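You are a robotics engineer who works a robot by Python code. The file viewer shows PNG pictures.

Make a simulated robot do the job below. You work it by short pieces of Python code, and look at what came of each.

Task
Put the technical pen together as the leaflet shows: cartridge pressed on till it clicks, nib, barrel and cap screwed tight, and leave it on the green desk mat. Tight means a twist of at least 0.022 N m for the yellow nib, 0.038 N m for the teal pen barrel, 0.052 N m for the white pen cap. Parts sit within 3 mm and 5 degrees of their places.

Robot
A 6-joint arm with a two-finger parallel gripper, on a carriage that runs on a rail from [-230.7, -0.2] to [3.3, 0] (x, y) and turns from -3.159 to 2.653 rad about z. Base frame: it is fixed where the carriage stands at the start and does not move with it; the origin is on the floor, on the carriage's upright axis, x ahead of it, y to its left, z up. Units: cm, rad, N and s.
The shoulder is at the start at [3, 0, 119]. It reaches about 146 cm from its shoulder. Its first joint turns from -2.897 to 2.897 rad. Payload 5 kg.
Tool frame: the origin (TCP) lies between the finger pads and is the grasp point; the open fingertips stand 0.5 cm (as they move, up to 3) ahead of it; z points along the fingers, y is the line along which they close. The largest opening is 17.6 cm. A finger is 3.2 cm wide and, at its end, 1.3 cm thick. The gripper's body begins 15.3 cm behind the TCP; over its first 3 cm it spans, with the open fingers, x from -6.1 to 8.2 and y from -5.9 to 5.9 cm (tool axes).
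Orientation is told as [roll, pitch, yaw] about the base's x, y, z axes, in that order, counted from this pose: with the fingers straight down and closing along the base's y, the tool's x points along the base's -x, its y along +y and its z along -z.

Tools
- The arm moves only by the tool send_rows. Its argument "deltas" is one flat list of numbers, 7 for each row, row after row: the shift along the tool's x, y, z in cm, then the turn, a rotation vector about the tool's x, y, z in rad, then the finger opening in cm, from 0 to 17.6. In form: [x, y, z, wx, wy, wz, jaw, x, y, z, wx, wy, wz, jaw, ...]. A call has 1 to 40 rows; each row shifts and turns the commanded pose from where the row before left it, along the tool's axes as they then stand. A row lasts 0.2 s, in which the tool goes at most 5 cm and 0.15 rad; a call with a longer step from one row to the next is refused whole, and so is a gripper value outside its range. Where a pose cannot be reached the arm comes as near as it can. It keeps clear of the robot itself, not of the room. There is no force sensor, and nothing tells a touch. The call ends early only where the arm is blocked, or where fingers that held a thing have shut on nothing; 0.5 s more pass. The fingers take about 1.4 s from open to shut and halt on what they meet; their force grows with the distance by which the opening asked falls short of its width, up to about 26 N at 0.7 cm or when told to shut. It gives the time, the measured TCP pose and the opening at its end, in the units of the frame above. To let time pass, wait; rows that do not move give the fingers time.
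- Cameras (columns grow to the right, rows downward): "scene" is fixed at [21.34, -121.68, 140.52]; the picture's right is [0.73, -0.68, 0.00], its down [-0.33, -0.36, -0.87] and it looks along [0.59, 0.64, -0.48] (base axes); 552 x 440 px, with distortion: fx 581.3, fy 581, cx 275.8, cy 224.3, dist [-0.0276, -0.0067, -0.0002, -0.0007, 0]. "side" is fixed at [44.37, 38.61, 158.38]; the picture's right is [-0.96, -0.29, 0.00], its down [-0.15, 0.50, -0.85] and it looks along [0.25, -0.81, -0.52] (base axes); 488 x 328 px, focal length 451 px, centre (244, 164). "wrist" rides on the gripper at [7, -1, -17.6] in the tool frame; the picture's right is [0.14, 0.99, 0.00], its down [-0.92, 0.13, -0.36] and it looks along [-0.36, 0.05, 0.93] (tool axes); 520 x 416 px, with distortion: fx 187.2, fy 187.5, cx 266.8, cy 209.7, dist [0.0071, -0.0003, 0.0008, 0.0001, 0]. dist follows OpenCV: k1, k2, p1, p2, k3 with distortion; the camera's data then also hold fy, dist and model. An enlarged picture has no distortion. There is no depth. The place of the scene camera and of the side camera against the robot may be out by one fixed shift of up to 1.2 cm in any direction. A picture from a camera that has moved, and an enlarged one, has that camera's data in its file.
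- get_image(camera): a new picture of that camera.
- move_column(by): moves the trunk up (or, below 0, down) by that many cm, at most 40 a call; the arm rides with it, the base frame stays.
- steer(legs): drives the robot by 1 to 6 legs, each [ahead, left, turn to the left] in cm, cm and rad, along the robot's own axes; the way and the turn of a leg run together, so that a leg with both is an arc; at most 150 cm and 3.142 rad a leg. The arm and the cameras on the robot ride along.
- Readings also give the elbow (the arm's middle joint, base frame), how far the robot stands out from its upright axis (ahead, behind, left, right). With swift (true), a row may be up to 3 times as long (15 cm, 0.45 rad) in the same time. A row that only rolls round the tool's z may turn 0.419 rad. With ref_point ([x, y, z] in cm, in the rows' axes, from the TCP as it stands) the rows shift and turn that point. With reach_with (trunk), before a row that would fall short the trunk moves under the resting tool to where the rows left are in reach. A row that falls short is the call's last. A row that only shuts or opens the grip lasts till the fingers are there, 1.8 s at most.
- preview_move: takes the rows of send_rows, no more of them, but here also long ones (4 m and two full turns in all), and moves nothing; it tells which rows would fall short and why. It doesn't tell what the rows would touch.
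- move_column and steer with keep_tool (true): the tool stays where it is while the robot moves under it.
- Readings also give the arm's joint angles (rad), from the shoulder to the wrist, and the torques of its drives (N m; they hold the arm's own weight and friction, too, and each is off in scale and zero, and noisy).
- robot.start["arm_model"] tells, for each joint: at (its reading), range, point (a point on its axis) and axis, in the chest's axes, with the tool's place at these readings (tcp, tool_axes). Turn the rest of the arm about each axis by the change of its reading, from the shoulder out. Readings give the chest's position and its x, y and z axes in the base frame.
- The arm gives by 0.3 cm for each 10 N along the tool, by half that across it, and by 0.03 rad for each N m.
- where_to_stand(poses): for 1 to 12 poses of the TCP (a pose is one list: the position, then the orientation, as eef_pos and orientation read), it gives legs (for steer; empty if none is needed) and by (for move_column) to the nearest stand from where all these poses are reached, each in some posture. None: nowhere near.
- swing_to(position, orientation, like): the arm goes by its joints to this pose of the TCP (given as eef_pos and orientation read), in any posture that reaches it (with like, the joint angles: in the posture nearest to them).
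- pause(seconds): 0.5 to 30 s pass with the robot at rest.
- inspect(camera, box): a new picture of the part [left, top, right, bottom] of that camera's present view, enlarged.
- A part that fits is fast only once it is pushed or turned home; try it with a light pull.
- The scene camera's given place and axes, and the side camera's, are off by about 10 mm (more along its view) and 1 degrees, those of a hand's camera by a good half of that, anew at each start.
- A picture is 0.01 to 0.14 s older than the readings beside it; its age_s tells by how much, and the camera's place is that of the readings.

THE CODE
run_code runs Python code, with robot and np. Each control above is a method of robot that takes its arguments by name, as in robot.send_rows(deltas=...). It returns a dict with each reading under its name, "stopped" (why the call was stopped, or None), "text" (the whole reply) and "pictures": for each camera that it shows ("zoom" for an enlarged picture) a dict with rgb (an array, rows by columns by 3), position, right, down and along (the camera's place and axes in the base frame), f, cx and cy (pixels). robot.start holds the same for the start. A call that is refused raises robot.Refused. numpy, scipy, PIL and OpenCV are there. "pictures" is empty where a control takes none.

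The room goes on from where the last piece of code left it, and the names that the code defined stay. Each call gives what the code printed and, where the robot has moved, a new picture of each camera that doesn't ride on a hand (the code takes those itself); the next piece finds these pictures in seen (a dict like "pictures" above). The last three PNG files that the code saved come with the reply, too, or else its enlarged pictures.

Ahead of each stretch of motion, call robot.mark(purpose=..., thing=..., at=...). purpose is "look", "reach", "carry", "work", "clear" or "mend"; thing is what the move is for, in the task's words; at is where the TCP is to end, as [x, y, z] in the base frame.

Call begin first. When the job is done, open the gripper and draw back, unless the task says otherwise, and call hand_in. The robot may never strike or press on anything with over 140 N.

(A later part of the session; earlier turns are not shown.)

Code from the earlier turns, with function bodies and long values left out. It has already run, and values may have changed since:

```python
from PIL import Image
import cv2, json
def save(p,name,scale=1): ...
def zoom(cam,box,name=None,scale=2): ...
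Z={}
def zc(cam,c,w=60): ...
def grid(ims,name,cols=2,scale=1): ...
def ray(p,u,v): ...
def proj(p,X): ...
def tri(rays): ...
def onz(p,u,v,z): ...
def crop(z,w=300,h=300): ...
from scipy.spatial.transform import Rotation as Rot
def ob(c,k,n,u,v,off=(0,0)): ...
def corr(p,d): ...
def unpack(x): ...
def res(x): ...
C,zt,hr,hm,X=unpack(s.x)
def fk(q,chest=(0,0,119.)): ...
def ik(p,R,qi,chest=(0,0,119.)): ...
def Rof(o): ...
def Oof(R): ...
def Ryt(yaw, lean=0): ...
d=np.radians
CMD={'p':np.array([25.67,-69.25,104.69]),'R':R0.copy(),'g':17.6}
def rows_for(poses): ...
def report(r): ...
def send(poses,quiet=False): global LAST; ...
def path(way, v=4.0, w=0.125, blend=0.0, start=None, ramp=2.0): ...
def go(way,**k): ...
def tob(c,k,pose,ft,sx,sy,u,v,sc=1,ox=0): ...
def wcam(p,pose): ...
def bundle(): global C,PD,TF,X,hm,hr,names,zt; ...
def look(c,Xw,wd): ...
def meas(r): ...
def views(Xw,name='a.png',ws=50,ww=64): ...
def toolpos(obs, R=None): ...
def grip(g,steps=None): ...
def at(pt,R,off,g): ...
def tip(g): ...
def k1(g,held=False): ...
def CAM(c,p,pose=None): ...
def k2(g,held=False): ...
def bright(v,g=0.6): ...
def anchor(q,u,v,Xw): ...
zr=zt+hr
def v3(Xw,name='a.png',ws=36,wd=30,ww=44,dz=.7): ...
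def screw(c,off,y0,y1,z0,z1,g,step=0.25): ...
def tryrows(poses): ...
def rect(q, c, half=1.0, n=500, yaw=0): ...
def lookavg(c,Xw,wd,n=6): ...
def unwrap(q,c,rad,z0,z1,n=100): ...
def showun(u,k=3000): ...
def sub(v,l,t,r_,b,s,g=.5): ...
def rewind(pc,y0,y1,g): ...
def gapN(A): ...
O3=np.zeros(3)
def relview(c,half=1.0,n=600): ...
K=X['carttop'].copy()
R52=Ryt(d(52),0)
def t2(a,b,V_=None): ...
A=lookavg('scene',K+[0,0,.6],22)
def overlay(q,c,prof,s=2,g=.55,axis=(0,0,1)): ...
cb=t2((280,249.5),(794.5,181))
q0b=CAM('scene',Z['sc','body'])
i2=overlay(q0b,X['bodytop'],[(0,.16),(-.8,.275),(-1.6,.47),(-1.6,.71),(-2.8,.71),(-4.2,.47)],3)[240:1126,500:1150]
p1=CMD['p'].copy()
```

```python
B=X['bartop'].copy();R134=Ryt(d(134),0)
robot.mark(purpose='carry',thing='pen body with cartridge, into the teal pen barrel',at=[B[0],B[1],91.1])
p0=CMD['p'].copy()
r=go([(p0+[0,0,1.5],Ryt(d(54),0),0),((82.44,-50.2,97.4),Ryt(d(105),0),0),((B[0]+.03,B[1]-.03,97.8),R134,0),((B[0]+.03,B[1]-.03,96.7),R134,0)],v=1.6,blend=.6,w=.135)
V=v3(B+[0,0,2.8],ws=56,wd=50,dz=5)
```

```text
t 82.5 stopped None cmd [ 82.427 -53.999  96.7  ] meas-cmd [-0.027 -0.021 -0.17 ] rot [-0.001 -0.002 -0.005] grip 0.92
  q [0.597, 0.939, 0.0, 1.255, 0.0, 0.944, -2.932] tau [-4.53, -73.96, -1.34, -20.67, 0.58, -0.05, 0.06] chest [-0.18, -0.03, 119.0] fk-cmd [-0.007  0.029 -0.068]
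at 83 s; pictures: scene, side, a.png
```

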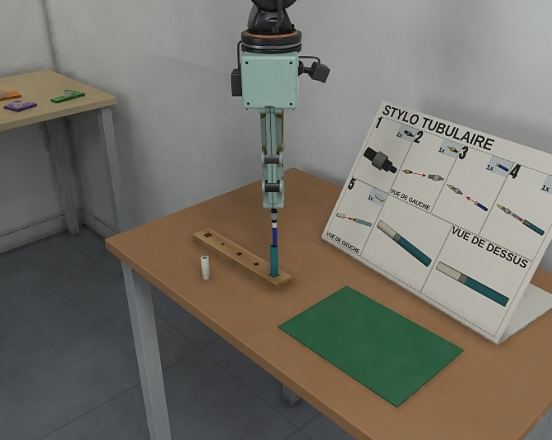

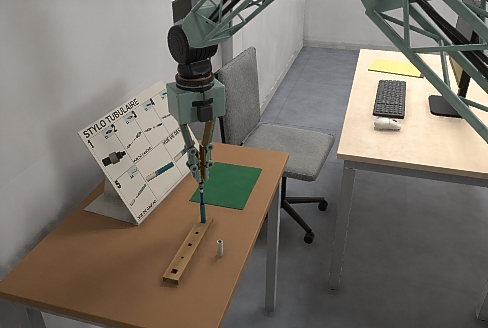

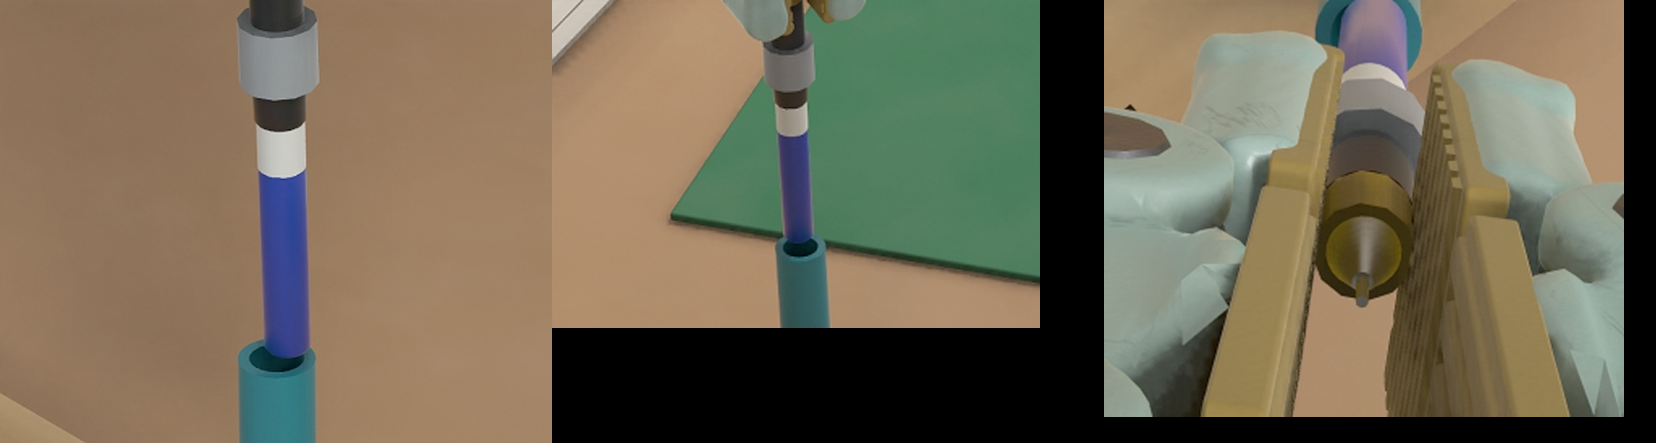

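```python
def midx(v,row,u0,u1,fn):
    im=v['rgb'].astype(float)[row-2:row+3,u0:u1].mean(0);s=fn(im);th=(s.max()+np.median(np.r_[s[:4],s[-4:]]))/2
    gr=np.gradient(s);i=np.argmax(gr);j=np.argmin(gr)
    def cen(k,sg): 
        w_=np.clip(sg*gr[k-2:k+3],0,None);return (np.arange(k-2,k+3)*w_).sum()/w_.sum()
    return u0+.5+(cen(i,1)+cen(j,-1))/2,cen(j,-1)-cen(i,1)
def axis_from(lines):
    # lines: (view,(u,v),(u,v)); returns function z -> point
    Ns=[];Ds=[]
    for q,a,b in lines:
        o,d1=ray(q,*a);_,d2=ray(q,*b);n=np.cross(d1,d2);n/=np.linalg.norm(n);Ns.append(n);Ds.append(n@o)
    return lambda z:np.linalg.lstsq(np.array(Ns+[[0,0,100]]),np.array(Ds+[100*z]),rcond=None)[0]
bl=lambda im:im[:,2]-im[:,0]
m=[midx(V[0],190,245,320,bl),midx(V[0],328,250,325,bl),midx(V[1],143,215,268,lambda im:im[:,2]-im[:,1]),midx(V[1],222,220,272,lambda im:im[:,2]-im[:,1])];print(m)
axf=axis_from([(V[0],(m[0][0],190),(m[1][0],328)),(V[1],(m[2][0],143),(m[3][0],222))])
bt=t2((276.7,358),(801,247));print(bt[0]-B)
for z in(.3,5.7,8.8):print(axf(B[2]+z)-B)
print(t2((279,80),(790,77))[0]-B,meas(LAST)[0]-B)
```

```text
[(np.float64(282.8880714433661), np.float64(47.056500029589294)), (np.float64(287.29559793825456), np.float64(45.78323334723513)), (np.float64(241.5272986499069), np.float64(30.450430633147118)), (np.float64(246.30725298627635), np.float64(29.741371644194487))]
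[-0.009 -0.004 -0.012]
[ 0.102 -0.177  0.3  ]
[ 0.056 -0.078  5.7  ]
[ 0.029 -0.021  8.8  ]
[ 0.045 -0.077  5.632] [ 0.013 -0.026 10.862]
at 83 s; pictures: none, as the robot has not moved
```

```python
a=axf(B[2])-axf(B[2]+1);a/=np.linalg.norm(a)
Rc=Rot.from_rotvec(np.cross(a,[0,0,-1])).as_matrix()
offC=R134.T@(axf(B[2]+5.66)-CMD['p']);print(offC)  # collar's lower face, in commanded tool axes
RB0=Rc@R134
Bc=B+[-.005,0,0]
r=go([at(Bc+[0,0,5.62],RB0,offC,0)],v=.5)
V=v3(B+[0,0,2.8],ws=56,wd=50,dz=5)
m=[midx(V[0],195,238,318,bl),midx(V[0],328,238,318,bl),midx(V[1],148,215,270,lambda im:im[:,2]-im[:,1]),midx(V[1],222,220,275,lambda im:im[:,2]-im[:,1])]
axf=axis_from([(V[0],(m[0][0],195),(m[1][0],328)),(V[1],(m[2][0],148),(m[3][0],222))])
for z in(.3,5.7,8.8):print(axf(B[2]+z)-B)
```

```text
[0.053 0.015 5.322]
t 83.1 stopped None cmd [ 82.411 -54.017  96.66 ] meas-cmd [ 0.019  0.007 -0.09 ] rot [ 0.001 -0.004 -0.005] grip 0.92
  q [0.6, 0.948, 0.0, 1.234, 0.014, 0.976, -2.944] tau [-2.6, -76.1, -0.39, -20.54, 0.32, -0.12, 0.08] chest [-0.17, -0.03, 118.99] fk-cmd [ 0.006  0.169 -0.037]
[0.042 0.032 0.3  ]
[0.045 0.044 5.7  ]
[0.047 0.051 8.8  ]
at 83 s; pictures: scene, side, a.png
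```

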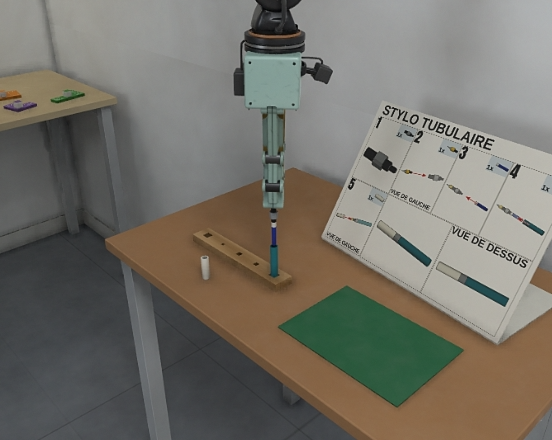

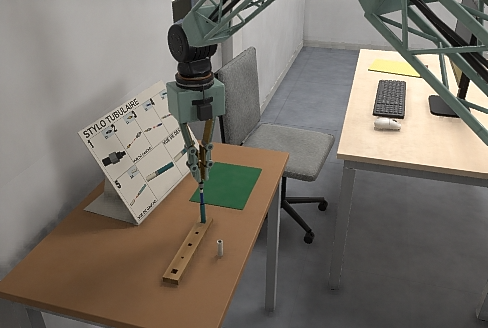

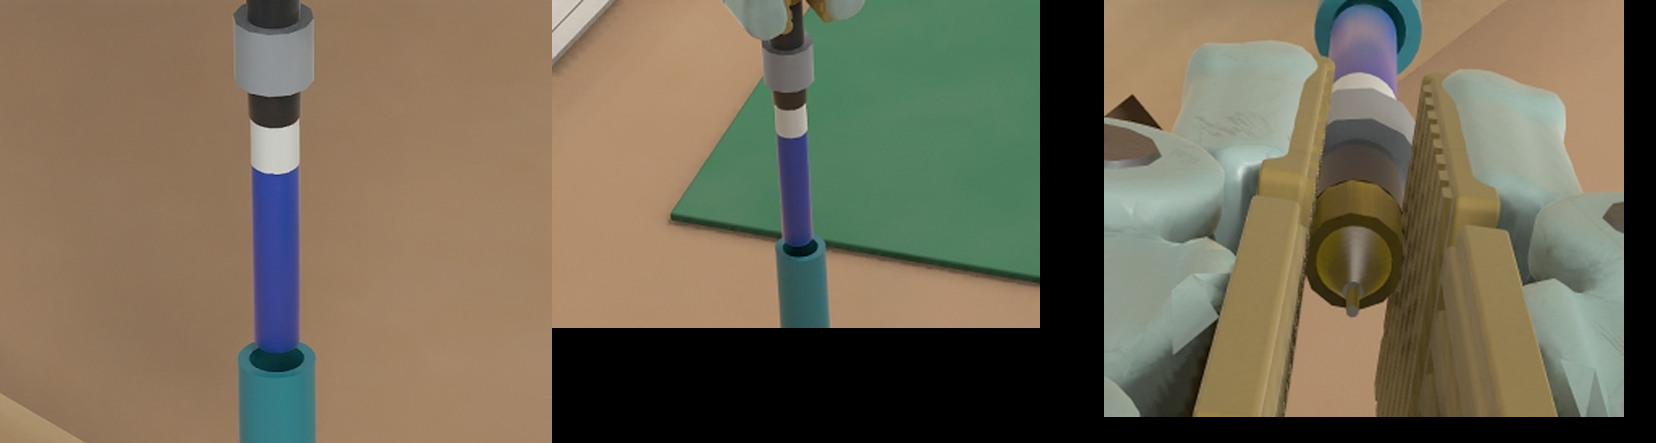

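```python
r=send(path([at(Bc+[0,0,.2],RB0,offC,0)],v=.9,ramp=3))
V=v3(B+[0,0,.3],ws=40,wd=36,dz=3)
```

```text
t 85.3 stopped None cmd [ 82.411 -54.017  91.24 ] meas-cmd [-0.071 -0.023  0.06 ] rot [ 0.    -0.005 -0.005] grip 0.92
  q [0.602, 0.997, 0.0, 1.253, 0.014, 0.908, -2.946] tau [-5.36, -76.02, -1.25, -19.73, 0.72, -0.13, 0.13] chest [-0.18, -0.03, 119.0] fk-cmd [-0.169  0.034 -0.101]
at 85 s; pictures: scene, side, a.png
```

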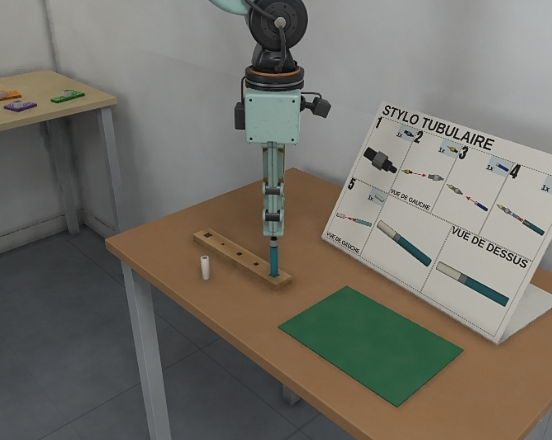

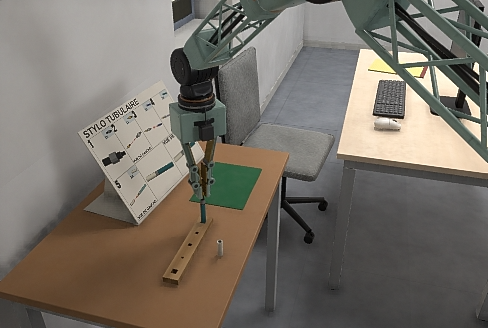

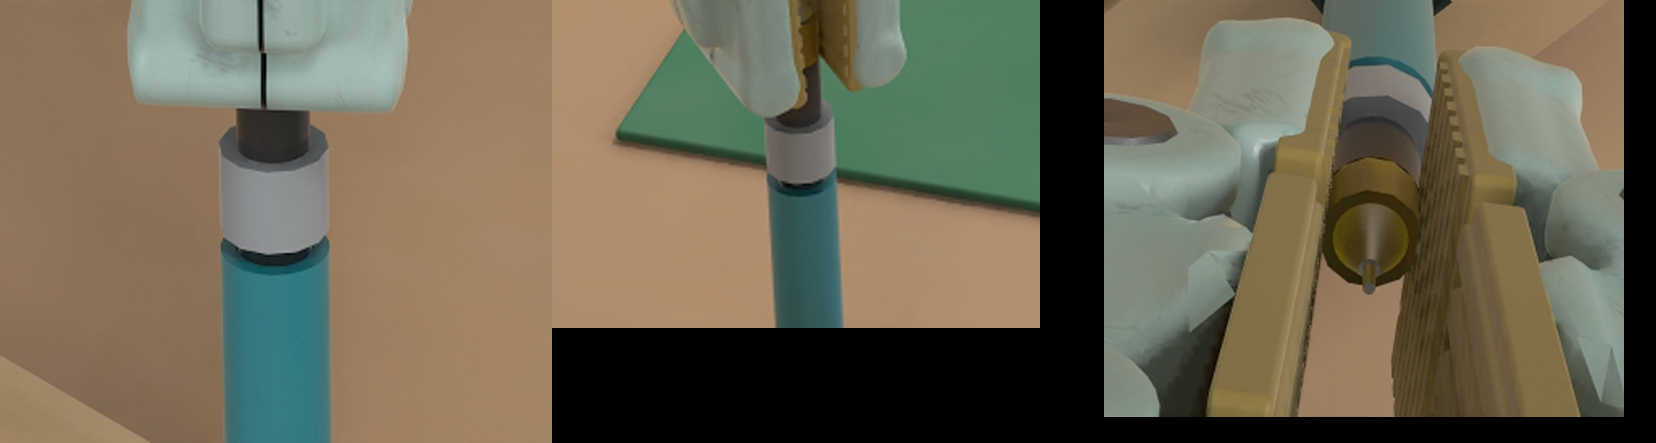

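```python
def Rz(a): return Rot.from_rotvec([0,0,d(a)]).as_matrix()
def gapB(show=True):
    A=lookavg('scene',B+[0,0,-.3],24,4);im=A['rgb'];te=im[300,:,2]-im[300,:,0]>20;u=int(np.nonzero(te)[0].mean())
    pr=im[:,u-6:u+6].mean(1);return A,pr
G0,pr0=gapB()
angs=np.r_[np.linspace(0,24,4)[1:],np.linspace(24,334,20)[1:]];zs=np.interp(angs,[0,24,334],[.2,.06,-.04])
ps=[at(Bc+[0,0,z],Rz(-a_)@RB0,offC,0) for a_,z in zip(angs,zs)]
print(tryrows(ps))
robot.mark(purpose='work',thing='teal pen barrel',at=list(ps[-1][0]))
r=send(ps)
G1,pr1=gapB()
V=v3(B+[0,0,.3],ws=40,wd=36,dz=3)
grid([bright(G0),bright(G1)],'b.png',2,1.4)
```

```text
every row is in reach
t 90.1 stopped None cmd [ 82.43  -54.004  91.   ] meas-cmd [-0.12   0.074  0.18 ] rot [-0.005  0.001 -0.004] grip 0.92
  q [0.597, 1.0, 0.0, 1.248, -0.003, 0.913, 2.899] tau [-1.56, -71.85, -2.92, -17.69, 0.54, -0.14, 0.15] chest [-0.2, -0.02, 118.99] fk-cmd [-0.133  0.024  0.037]
at 90 s; pictures: scene, side, a.png, b.png
```

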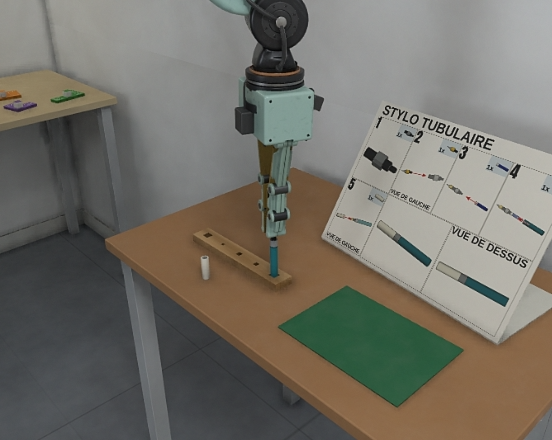

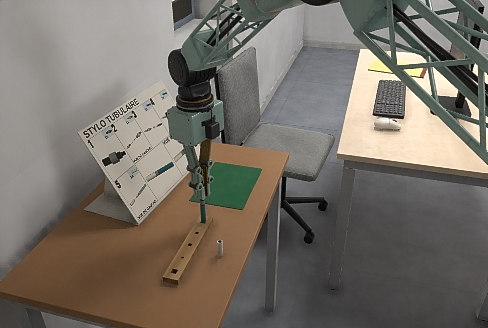

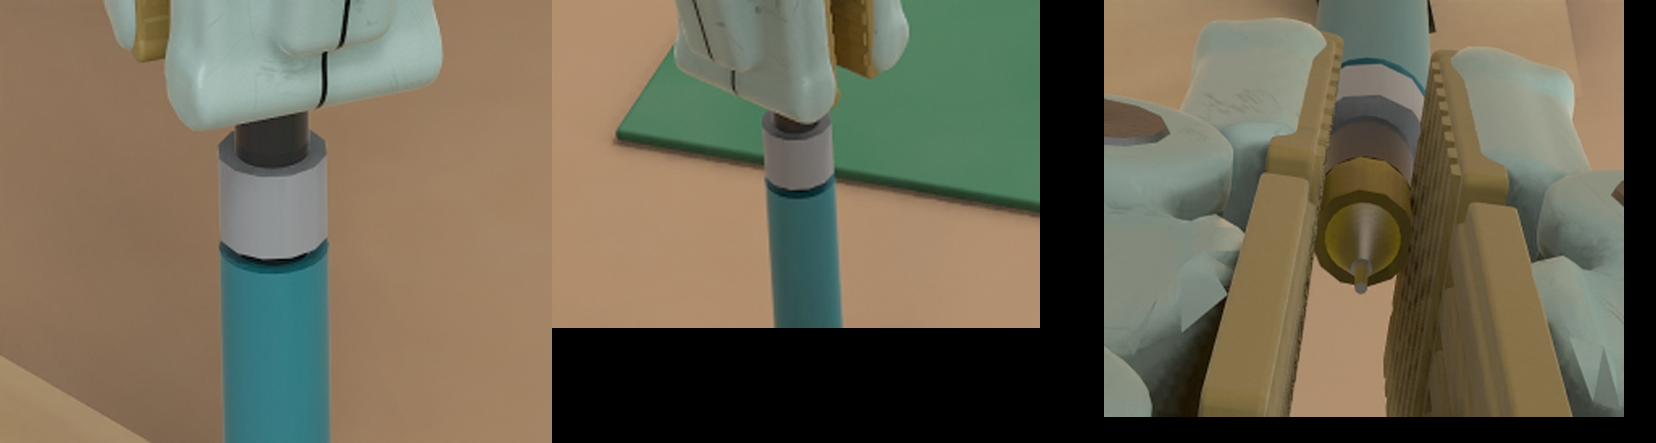

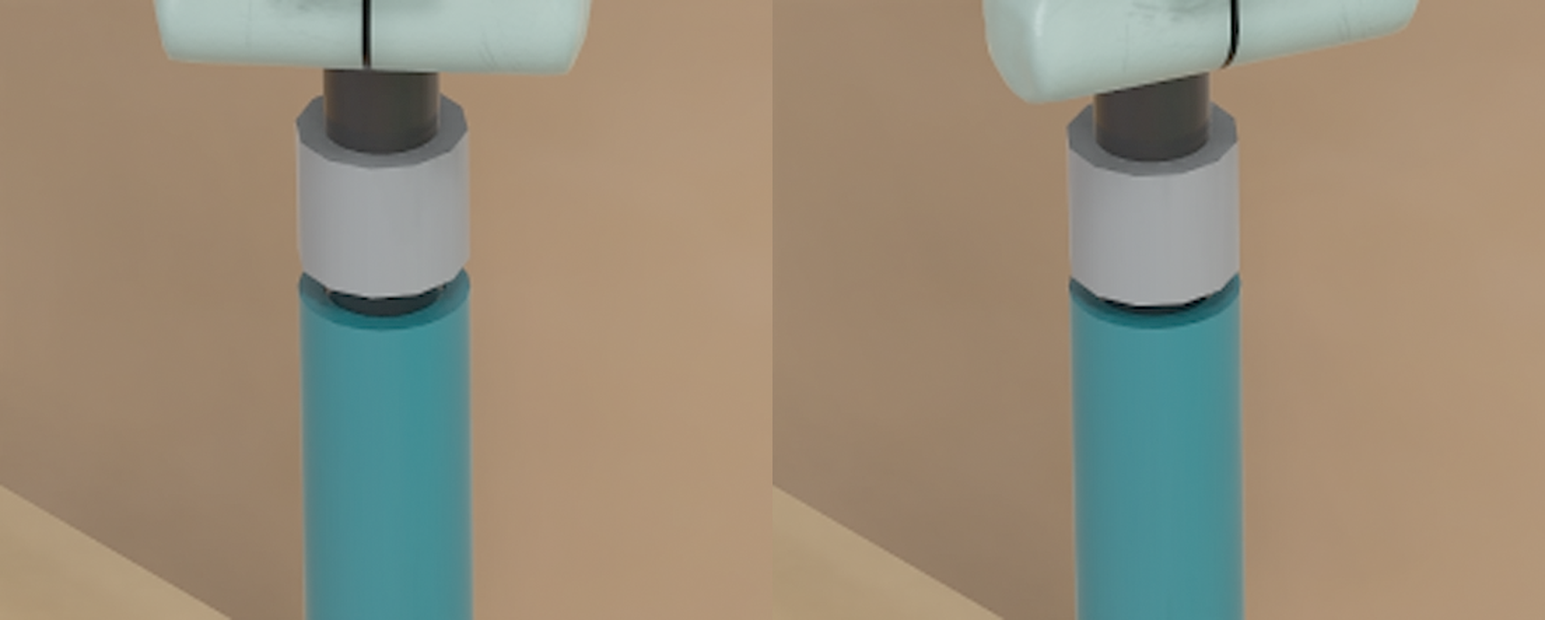

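```python
c3=np.array([82.44,-53.98,0])
p0,Rq=CMD['p'].copy(),CMD['R'].copy()
ps=[(p0+[0,0,.12],Rq,0),(p0+[0,0,.12],Rq,2.6)]
n=17;tl=Rot.from_matrix(Rq@Ryt(d(-200),0).T).as_rotvec()
for i in range(1,n+1):
    f=i/n;ps.append(((p0+[0,0,.12])*(1-f)+(c3+[0,0,88.95])*f,Rot.from_rotvec(tl*(1-f)).as_matrix()@Ryt(d(-200+334*f),0),2.6))
print(tryrows(ps))
robot.mark(purpose='work',thing='teal pen barrel',at=list(ps[-1][0]))
r=send(ps)
V=v3(B+[0,0,1],ws=44,wd=40,dz=1)
```

```text
every row is in reach
t 95.0 stopped None cmd [ 82.44 -53.98  88.95] meas-cmd [-0.07  0.14 -0.22] rot [0.001 0.003 0.004] grip 2.59
  q [0.597, 1.014, 0.0, 1.271, 0.0, 0.86, -2.937] tau [-5.48, -76.34, -1.67, -18.89, 0.57, -0.07, 0.21] chest [-0.18, -0.03, 119.0] fk-cmd [-0.117  0.076 -0.155]
at 95 s; pictures: scene, side, a.png
```

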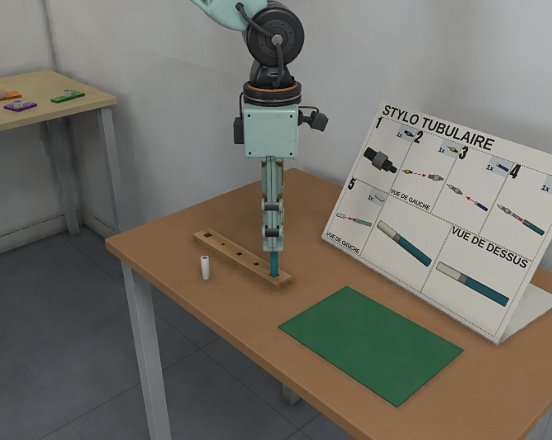

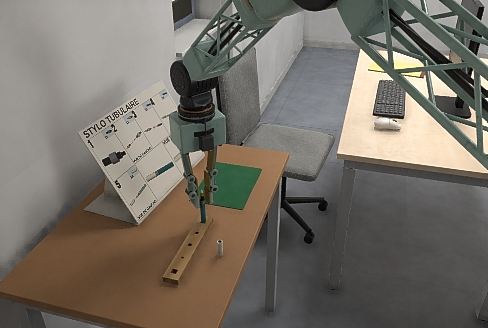

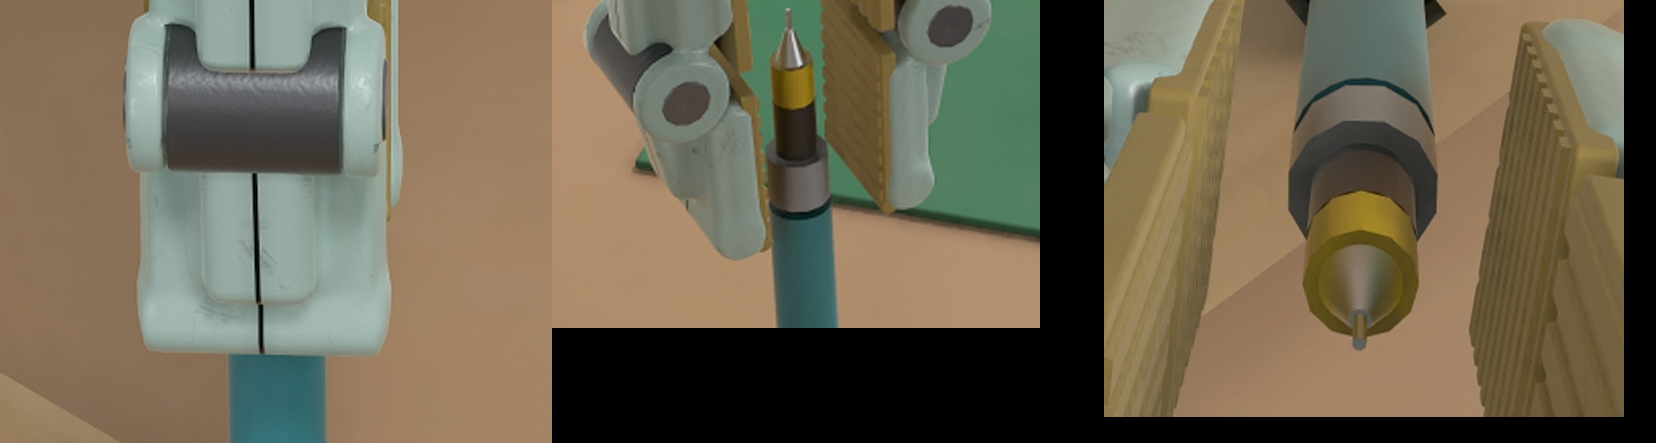

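```python
c3=np.array([82.46,-54.02,0])
r=send([(c3+[0,-.04,89.0],R134,1.9),(c3+[0,-.04,89.0],R134,0)]+screw(c3,O3,134,110,88.95,88.75,0,.14)+screw(c3,O3,110,-202,88.75,88.63,0,.35))
G1,pr1=gapB()
V=v3(B+[0,0,1],ws=44,wd=40,dz=1)
```

```text
t 100.4 stopped None cmd [ 82.46 -54.02  88.63] meas-cmd [-0.05 -0.07 -0.01] rot [ 0.001  0.001 -0.005] grip 1.42
  q [0.599, 1.016, 0.0, 1.269, 0.0, 0.859, 2.93] tau [-3.09, -68.77, -1.52, -17.85, 0.4, -0.17, 0.15] chest [-0.2, -0.02, 119.0] fk-cmd [-0.167 -0.094  0.05 ]
at 100 s; pictures: scene, side, a.png
```

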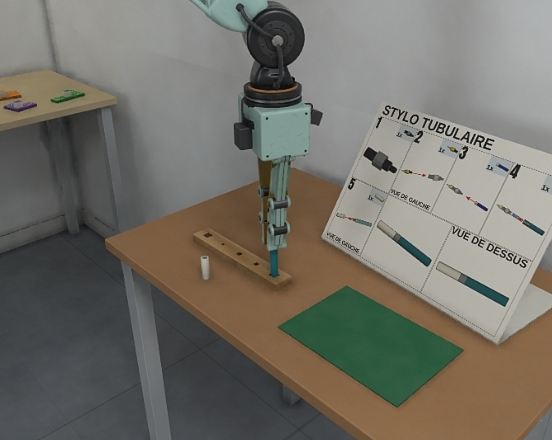

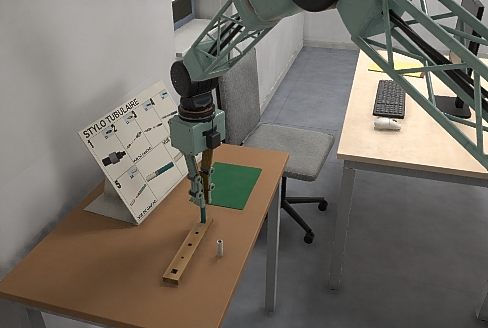

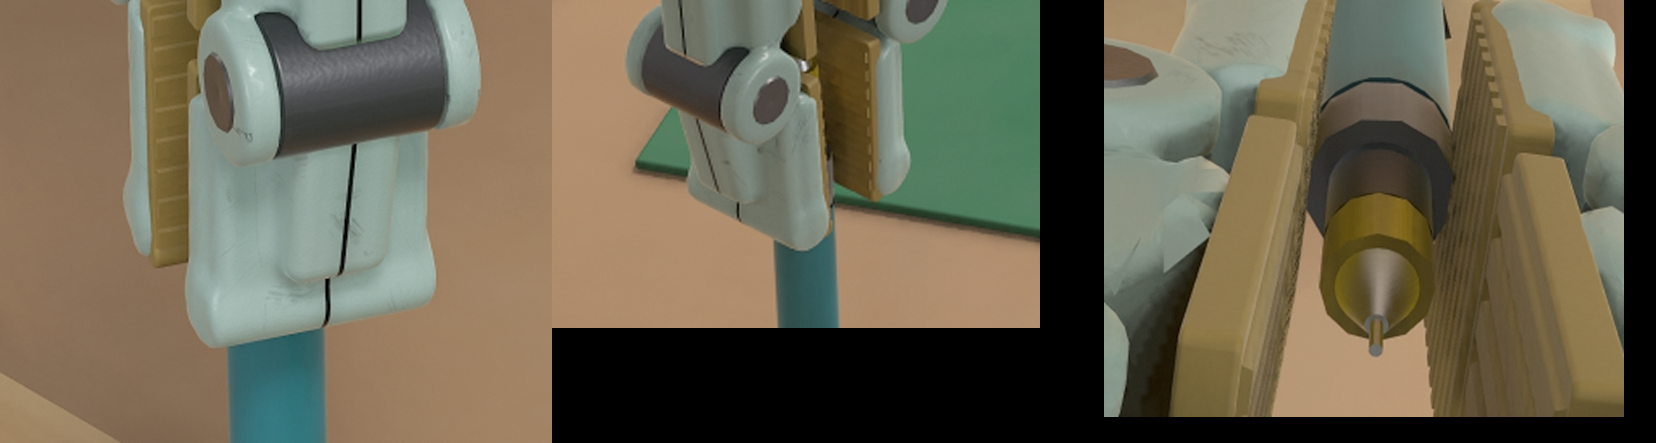

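```python
r=send([(c3+[0,0,88.8],Ryt(d(-202),0),0)]+rewind(c3+[0,0,88.9],-202,134,2.5))
V=v3(B+[0,0,1],ws=44,wd=24,dz=1)
```

```text
t 104.9 stopped None cmd [ 82.46 -54.02  88.9 ] meas-cmd [ 0.   -0.05 -0.32] rot [0.001 0.001 0.006] grip 2.42
  q [0.597, 1.016, 0.0, 1.267, 0.0, 0.86, -2.943] tau [-2.58, -76.65, -1.29, -19.12, 0.48, -0.14, -0.09] chest [-0.17, -0.03, 118.99] fk-cmd [ 0.013  0.014 -0.153]
at 105 s; pictures: scene, side, a.png
```

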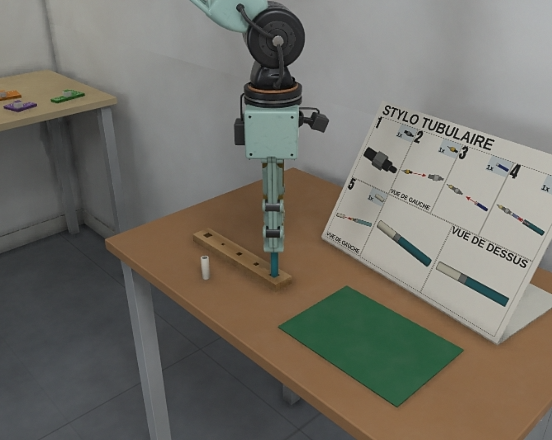

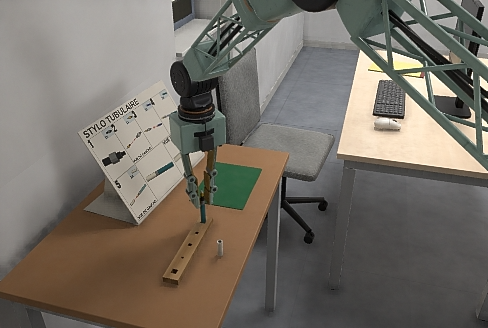

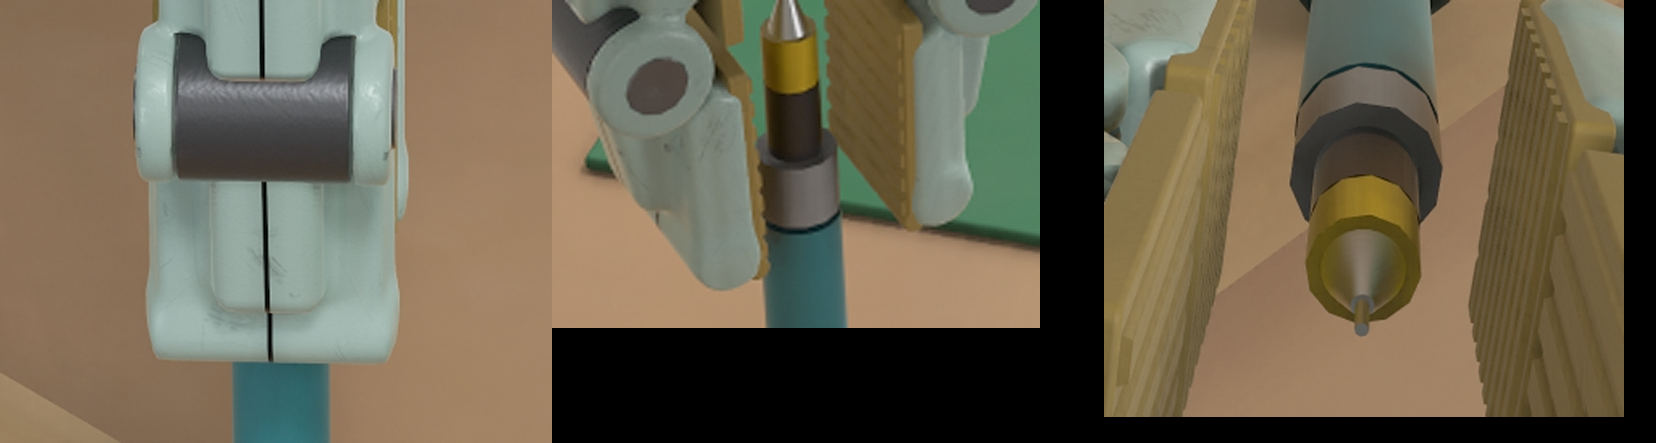

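```python
import os,glob
fs=sorted(glob.glob('**/*_zoom.png',recursive=True),key=lambda s:int(os.path.basename(s).split('_')[0]))
ws_=[f for f in fs if Image.open(f).size==(520,417)][-6:];print(ws_)
grid([sub({'rgb':np.array(Image.open(f).convert('RGB'))},165,50,365,360,3,.55) for f in ws_[-6:]],'a.png',3)
```

```text
['pics/285_zoom.png', 'pics/290_zoom.png', 'pics/304_zoom.png', 'pics/310_zoom.png', 'pics/319_zoom.png', 'pics/324_zoom.png']
at 105 s; pictures: a.png
```

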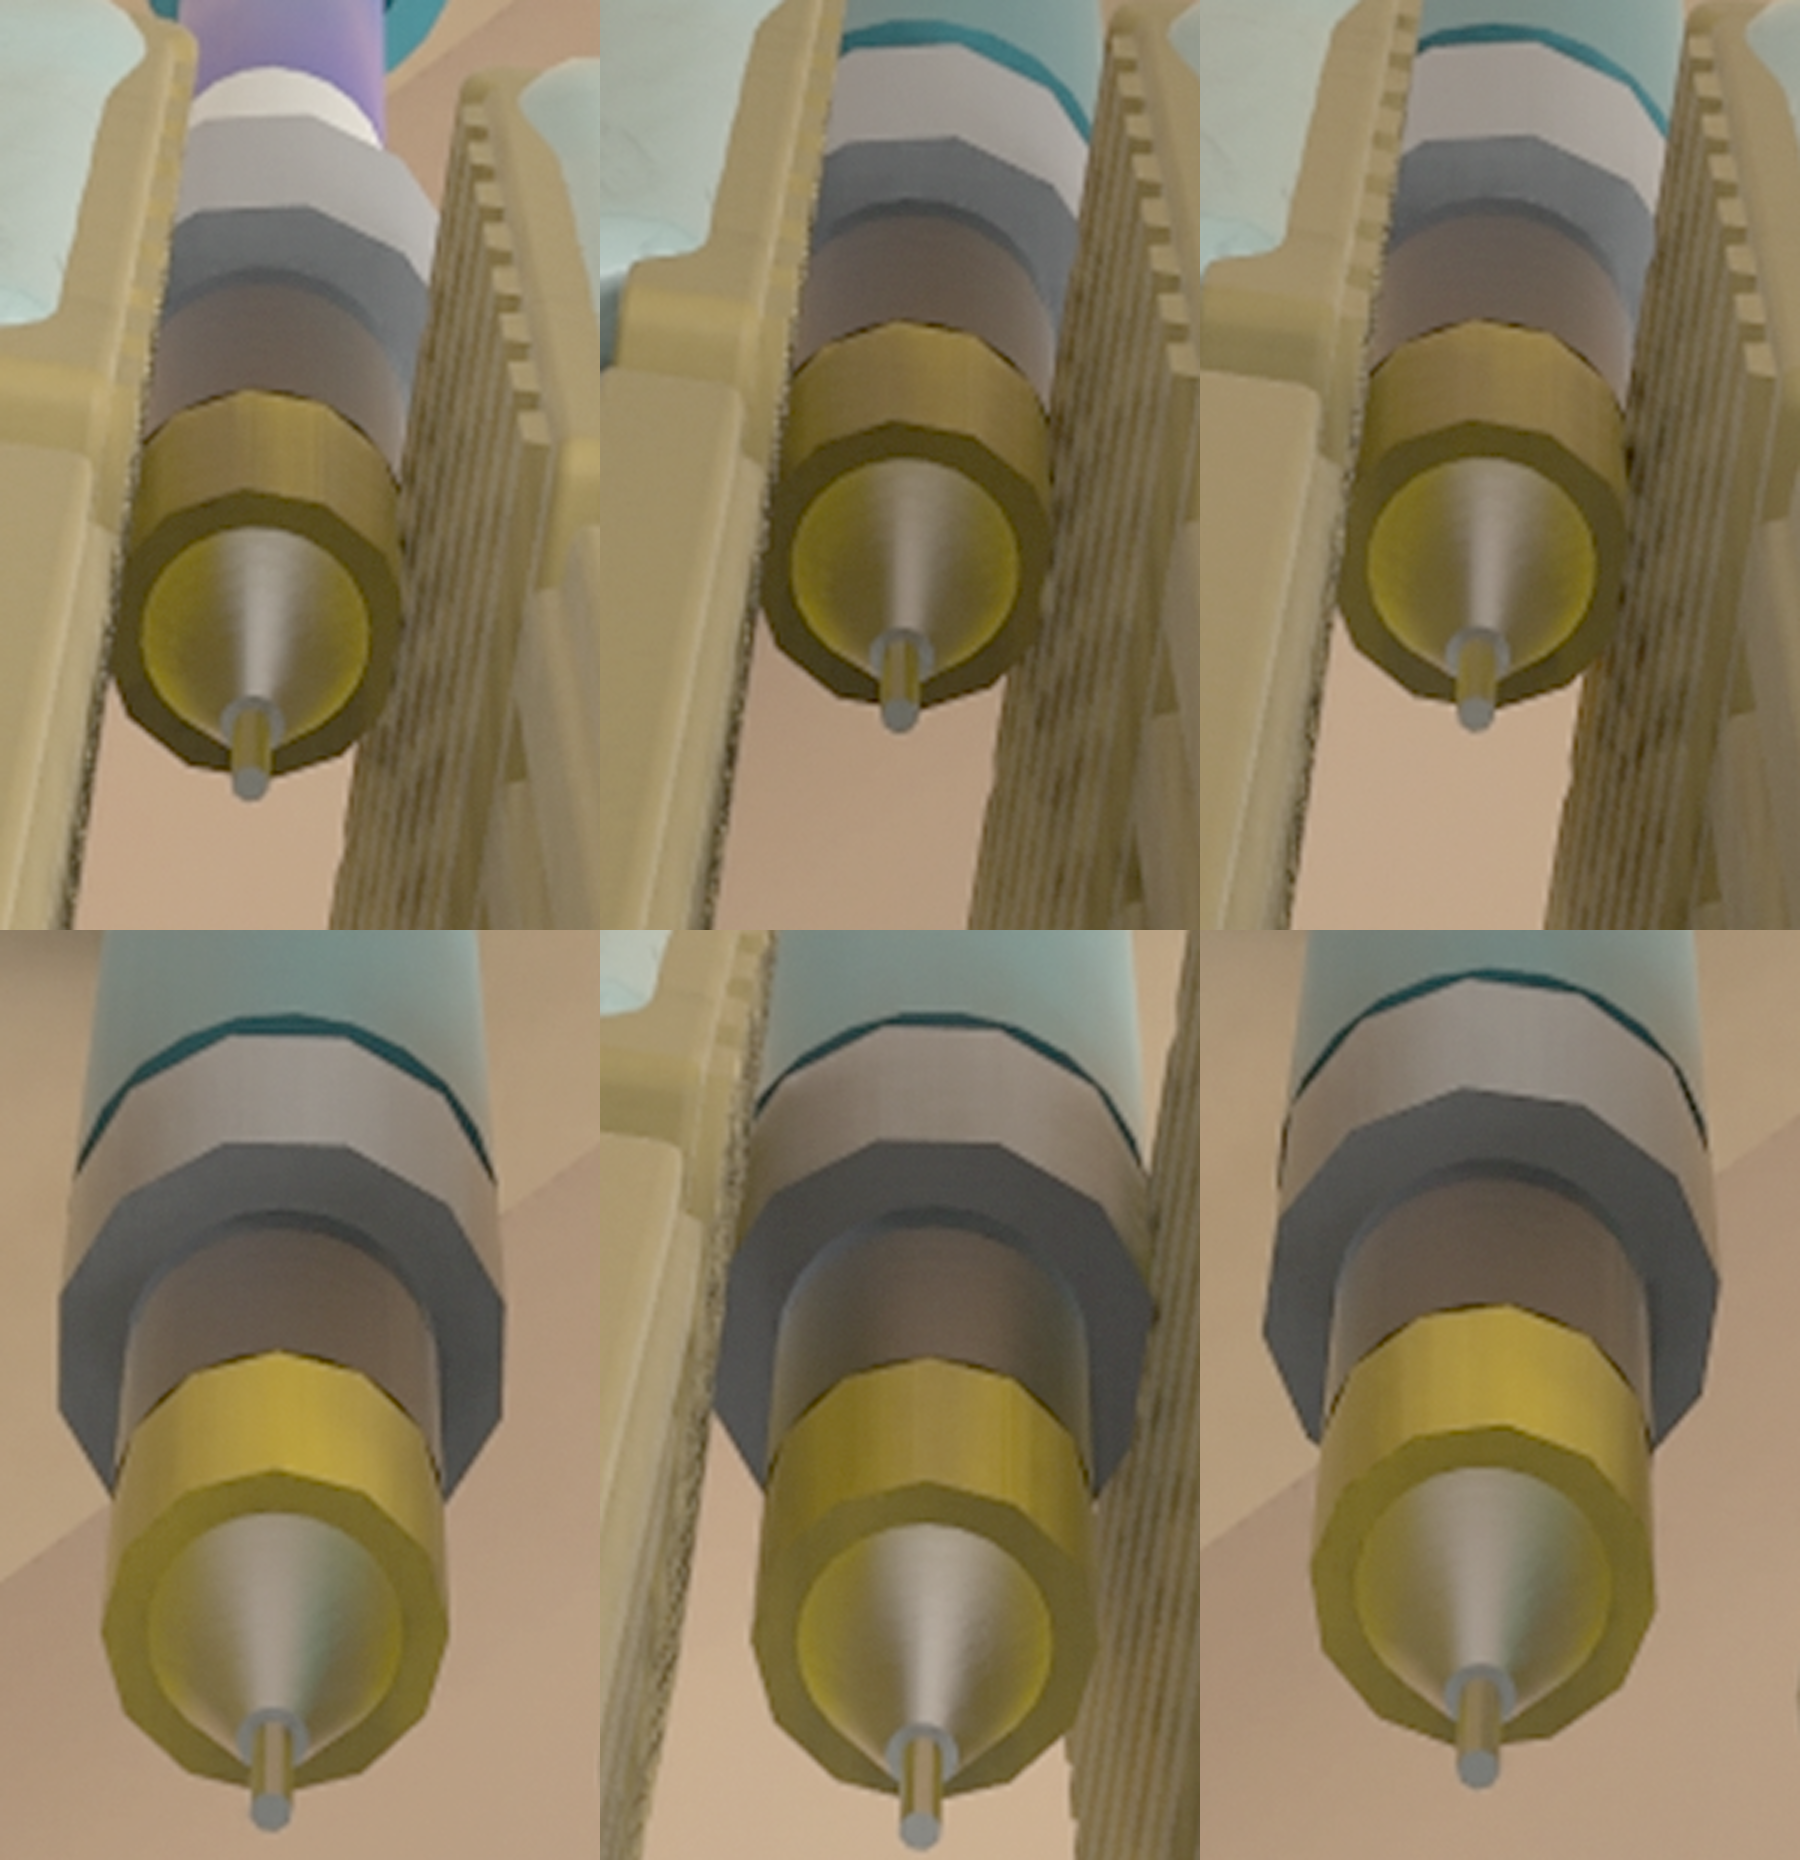

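```python
r=send([(c3+[0,0,89.0],R134,0)]+screw(c3,O3,134,110,88.95,88.75,0,.14)+screw(c3,O3,110,-202,88.75,88.63,0,.35))
r=send([(c3+[0,0,88.8],Ryt(d(-202),0),0)]+rewind(c3+[0,0,88.95],-202,134,2.5))
V=v3(B+[0,0,1],ws=44,wd=24,dz=1)
```

```text
t 109.7 stopped None cmd [ 82.46 -54.02  88.63] meas-cmd [ 0.01  0.15 -0.03] rot [ 0.002 -0.004  0.   ] grip 1.35
  q [0.599, 1.016, 0.0, 1.272, 0.003, 0.852, 2.925] tau [-4.96, -72.3, -0.12, -17.99, 0.34, -0.15, 0.15] chest [-0.2, -0.02, 119.0] fk-cmd [-0.082 -0.061 -0.065]
t 114.3 stopped None cmd [ 82.46 -54.02  88.95] meas-cmd [-0.02  0.   -0.29] rot [ 0.001 -0.     0.009] grip 2.46
  q [0.597, 1.016, 0.0, 1.272, 0.0, 0.855, -2.943] tau [-3.72, -76.45, -1.88, -19.56, 0.49, -0.11, 0.0] chest [-0.17, -0.02, 119.0] fk-cmd [-0.1    0.091 -0.385]
at 114 s; pictures: scene, side, a.png
```

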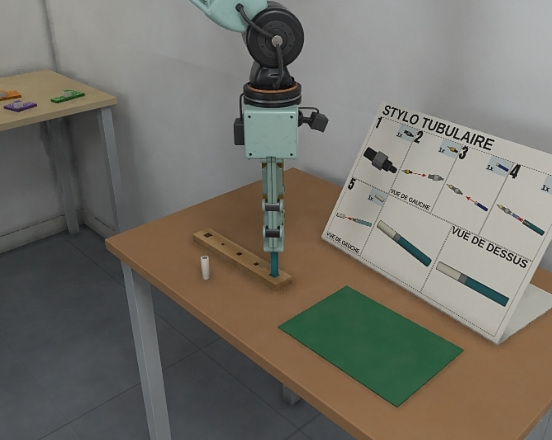

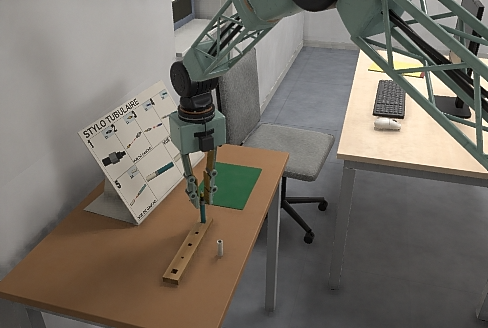

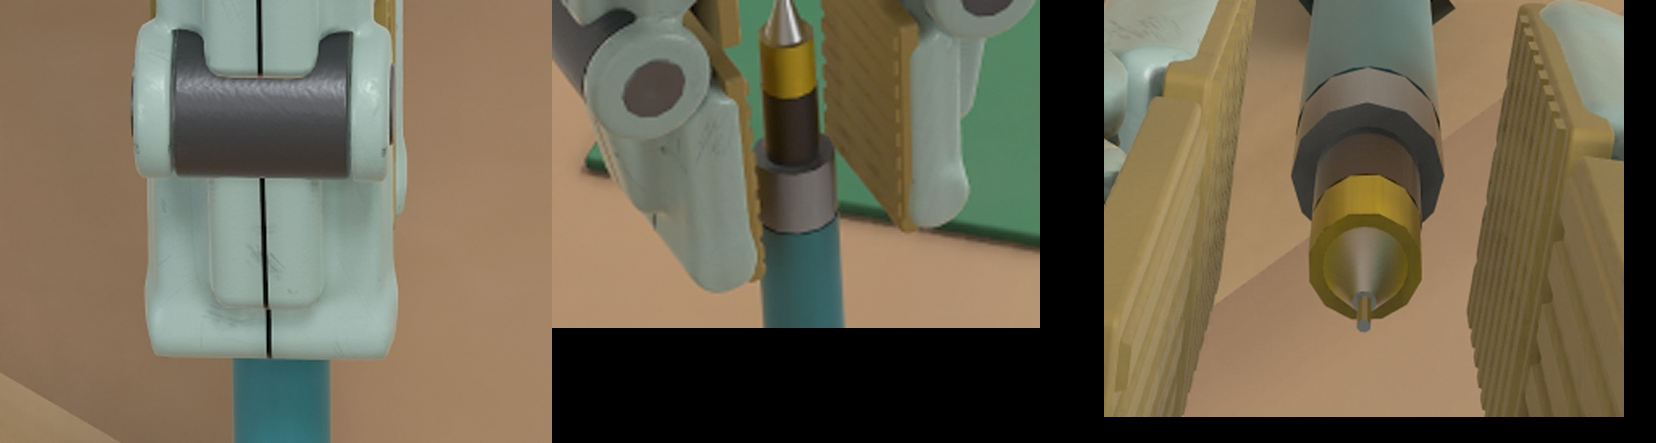

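```python
r=send([(c3+[0,0,89.25],R134,2.0),(c3+[0,0,89.25],R134,0)])
z_g=meas(LAST)[0][2];print(z_g)
RV=[relview(B+[0,0,1.2],1.1)];U=[lookavg('scene',B+[0,0,-3.8],36,8)]
r=send(screw(c3,O3,134,110,89.15,z_g-.25,0,.14)+screw(c3,O3,110,52,z_g-.25,z_g-.5,0,.26))
RV.append(relview(B+[0,0,1.2],1.1));U.append(lookavg('scene',B+[0,0,-3.8],36,8))
G2=lookavg('scene',B+[0,0,.3],28,4)
grid(RV+[bright(G2)],'a.png',3)
```

```text
t 115.1 stopped None cmd [ 82.46 -54.02  89.25] meas-cmd [-0.11  0.08 -0.47] rot [0.    0.    0.001] grip 1.36
  q [0.597, 1.012, 0.0, 1.272, 0.0, 0.857, -2.937] tau [-3.05, -75.37, -0.84, -18.71, 0.42, -0.05, -0.04] chest [-0.18, -0.03, 118.99] fk-cmd [-0.055  0.06  -0.311]
88.85931869779695
t 116.9 stopped None cmd [ 82.46  -54.02   88.359] meas-cmd [-0.09  -0.15   0.361] rot [-0.005 -0.005 -0.001] grip 1.36
  q [0.599, 1.012, 0.0, 1.278, -0.002, 0.845, -1.503] tau [-2.93, -62.58, -1.49, -16.53, 0.34, 0.04, 0.07] chest [-0.05, 0.03, 119.04] fk-cmd [-0.166 -0.159  0.399]
at 117 s; pictures: scene, side, a.png
```

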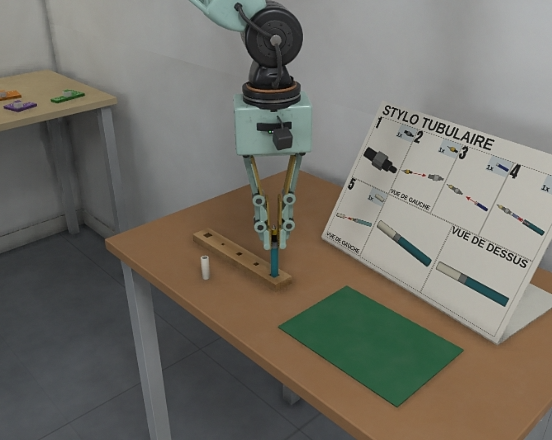

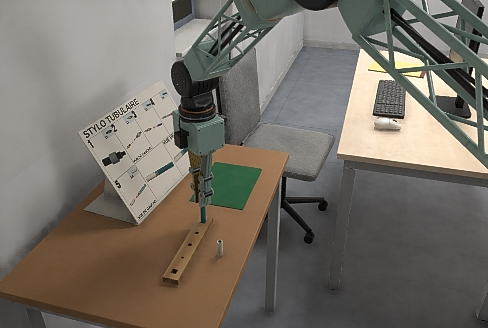

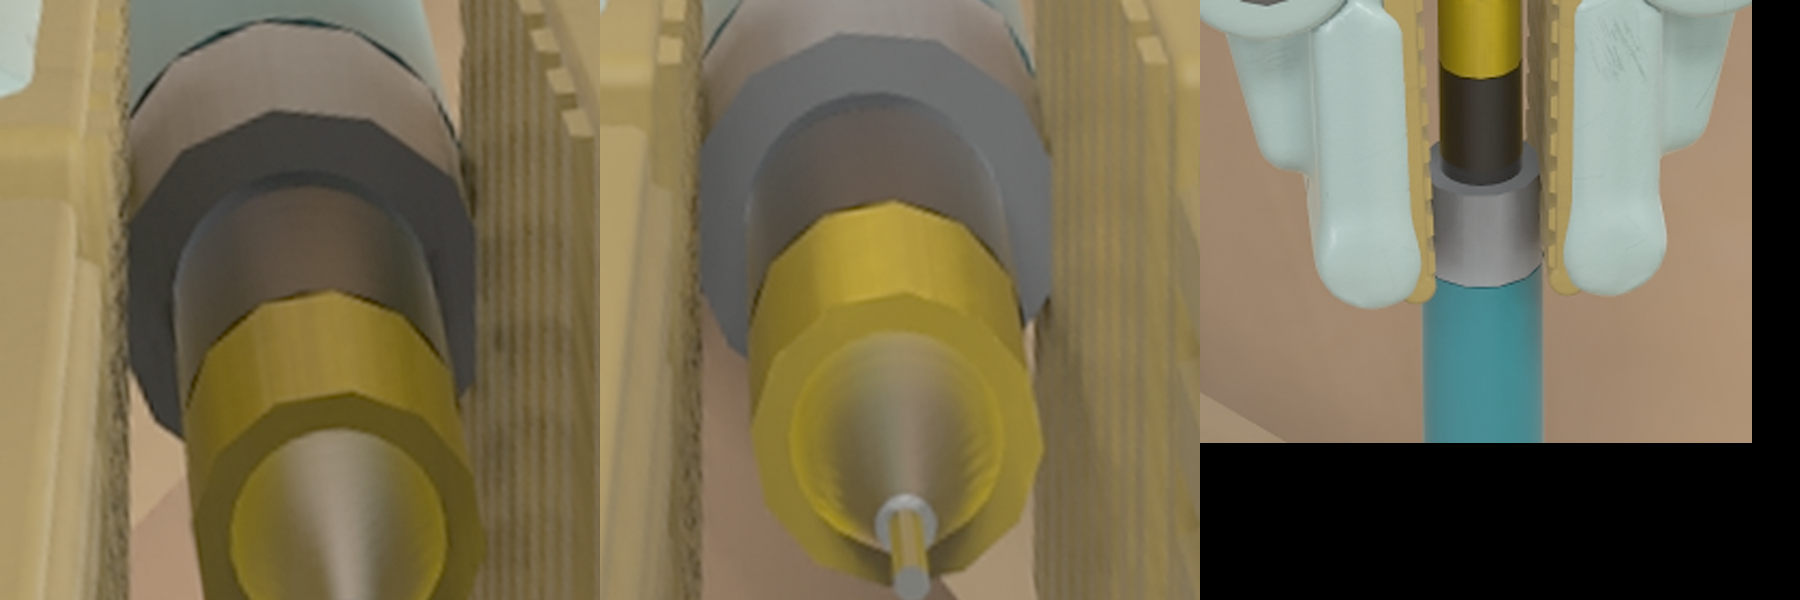

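```python
r=send(screw(c3,O3,52,36,88.3,88.15,0,.14)+screw(c3,O3,36,7,88.15,88.13,0,.17))
RV.append(relview(B+[0,0,1.2],1.1));U.append(lookavg('scene',B+[0,0,-3.8],36,8))
def barrel_tex(A,z0=zr+.8,z1=84.0):
    im=A['rgb'];rows=[]
    zz=np.linspace(z1,z0,200);c=np.array([82.4,-53.97,0]);a0=np.arctan2(*(np.array(A['position'])-c)[[1,0]]);side=np.array([-np.sin(a0),np.cos(a0),0])
    offs=[]
    for z in(z1-.3,z0+.3):
        uv=proj(A,c+[0,0,z]);u,w_=midx(A,int(uv[1]),int(uv[0])-90,int(uv[0])+90,bl);offs.append((u-uv[0])/(proj(A,c+side+[0,0,z])[0]-uv[0]))
    of=np.interp(zz,[z0+.3,z1-.3],offs[::-1])
    th=a0+d(np.arange(-70,70,.5));T,ZZ=np.meshgrid(th,zz)
    Pw=np.stack([c[0]+.71*np.cos(T),c[1]+.71*np.sin(T),ZZ],-1)+of[:,None,None]*side
    uv=proj(A,Pw).astype(np.float32)-.5
    t=cv2.remap(im.astype(np.float32).mean(2),uv[...,0],uv[...,1],cv2.INTER_LINEAR)
    return cv2.GaussianBlur(t/cv2.GaussianBlur(t,(0,0),10)-1,(0,0),1)
TX=[barrel_tex(A) for A in U]
grid([showun(t,8000) for t in TX],'b.png',3,2);grid(RV,'a.png',3)
```

```text
t 118.5 stopped None cmd [ 82.46 -54.02  88.13] meas-cmd [ 0.1  -0.02  0.58] rot [-0.002 -0.005 -0.001] grip 1.36
  q [0.597, 1.018, 0.0, 1.269, 0.0, 0.852, -0.721] tau [-3.33, -60.35, -1.67, -14.58, 0.41, -0.55, 0.2] chest [-0.04, 0.01, 119.04] fk-cmd [ 0.079 -0.032  0.398]
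at 118 s; pictures: scene, side, b.png, a.png
```

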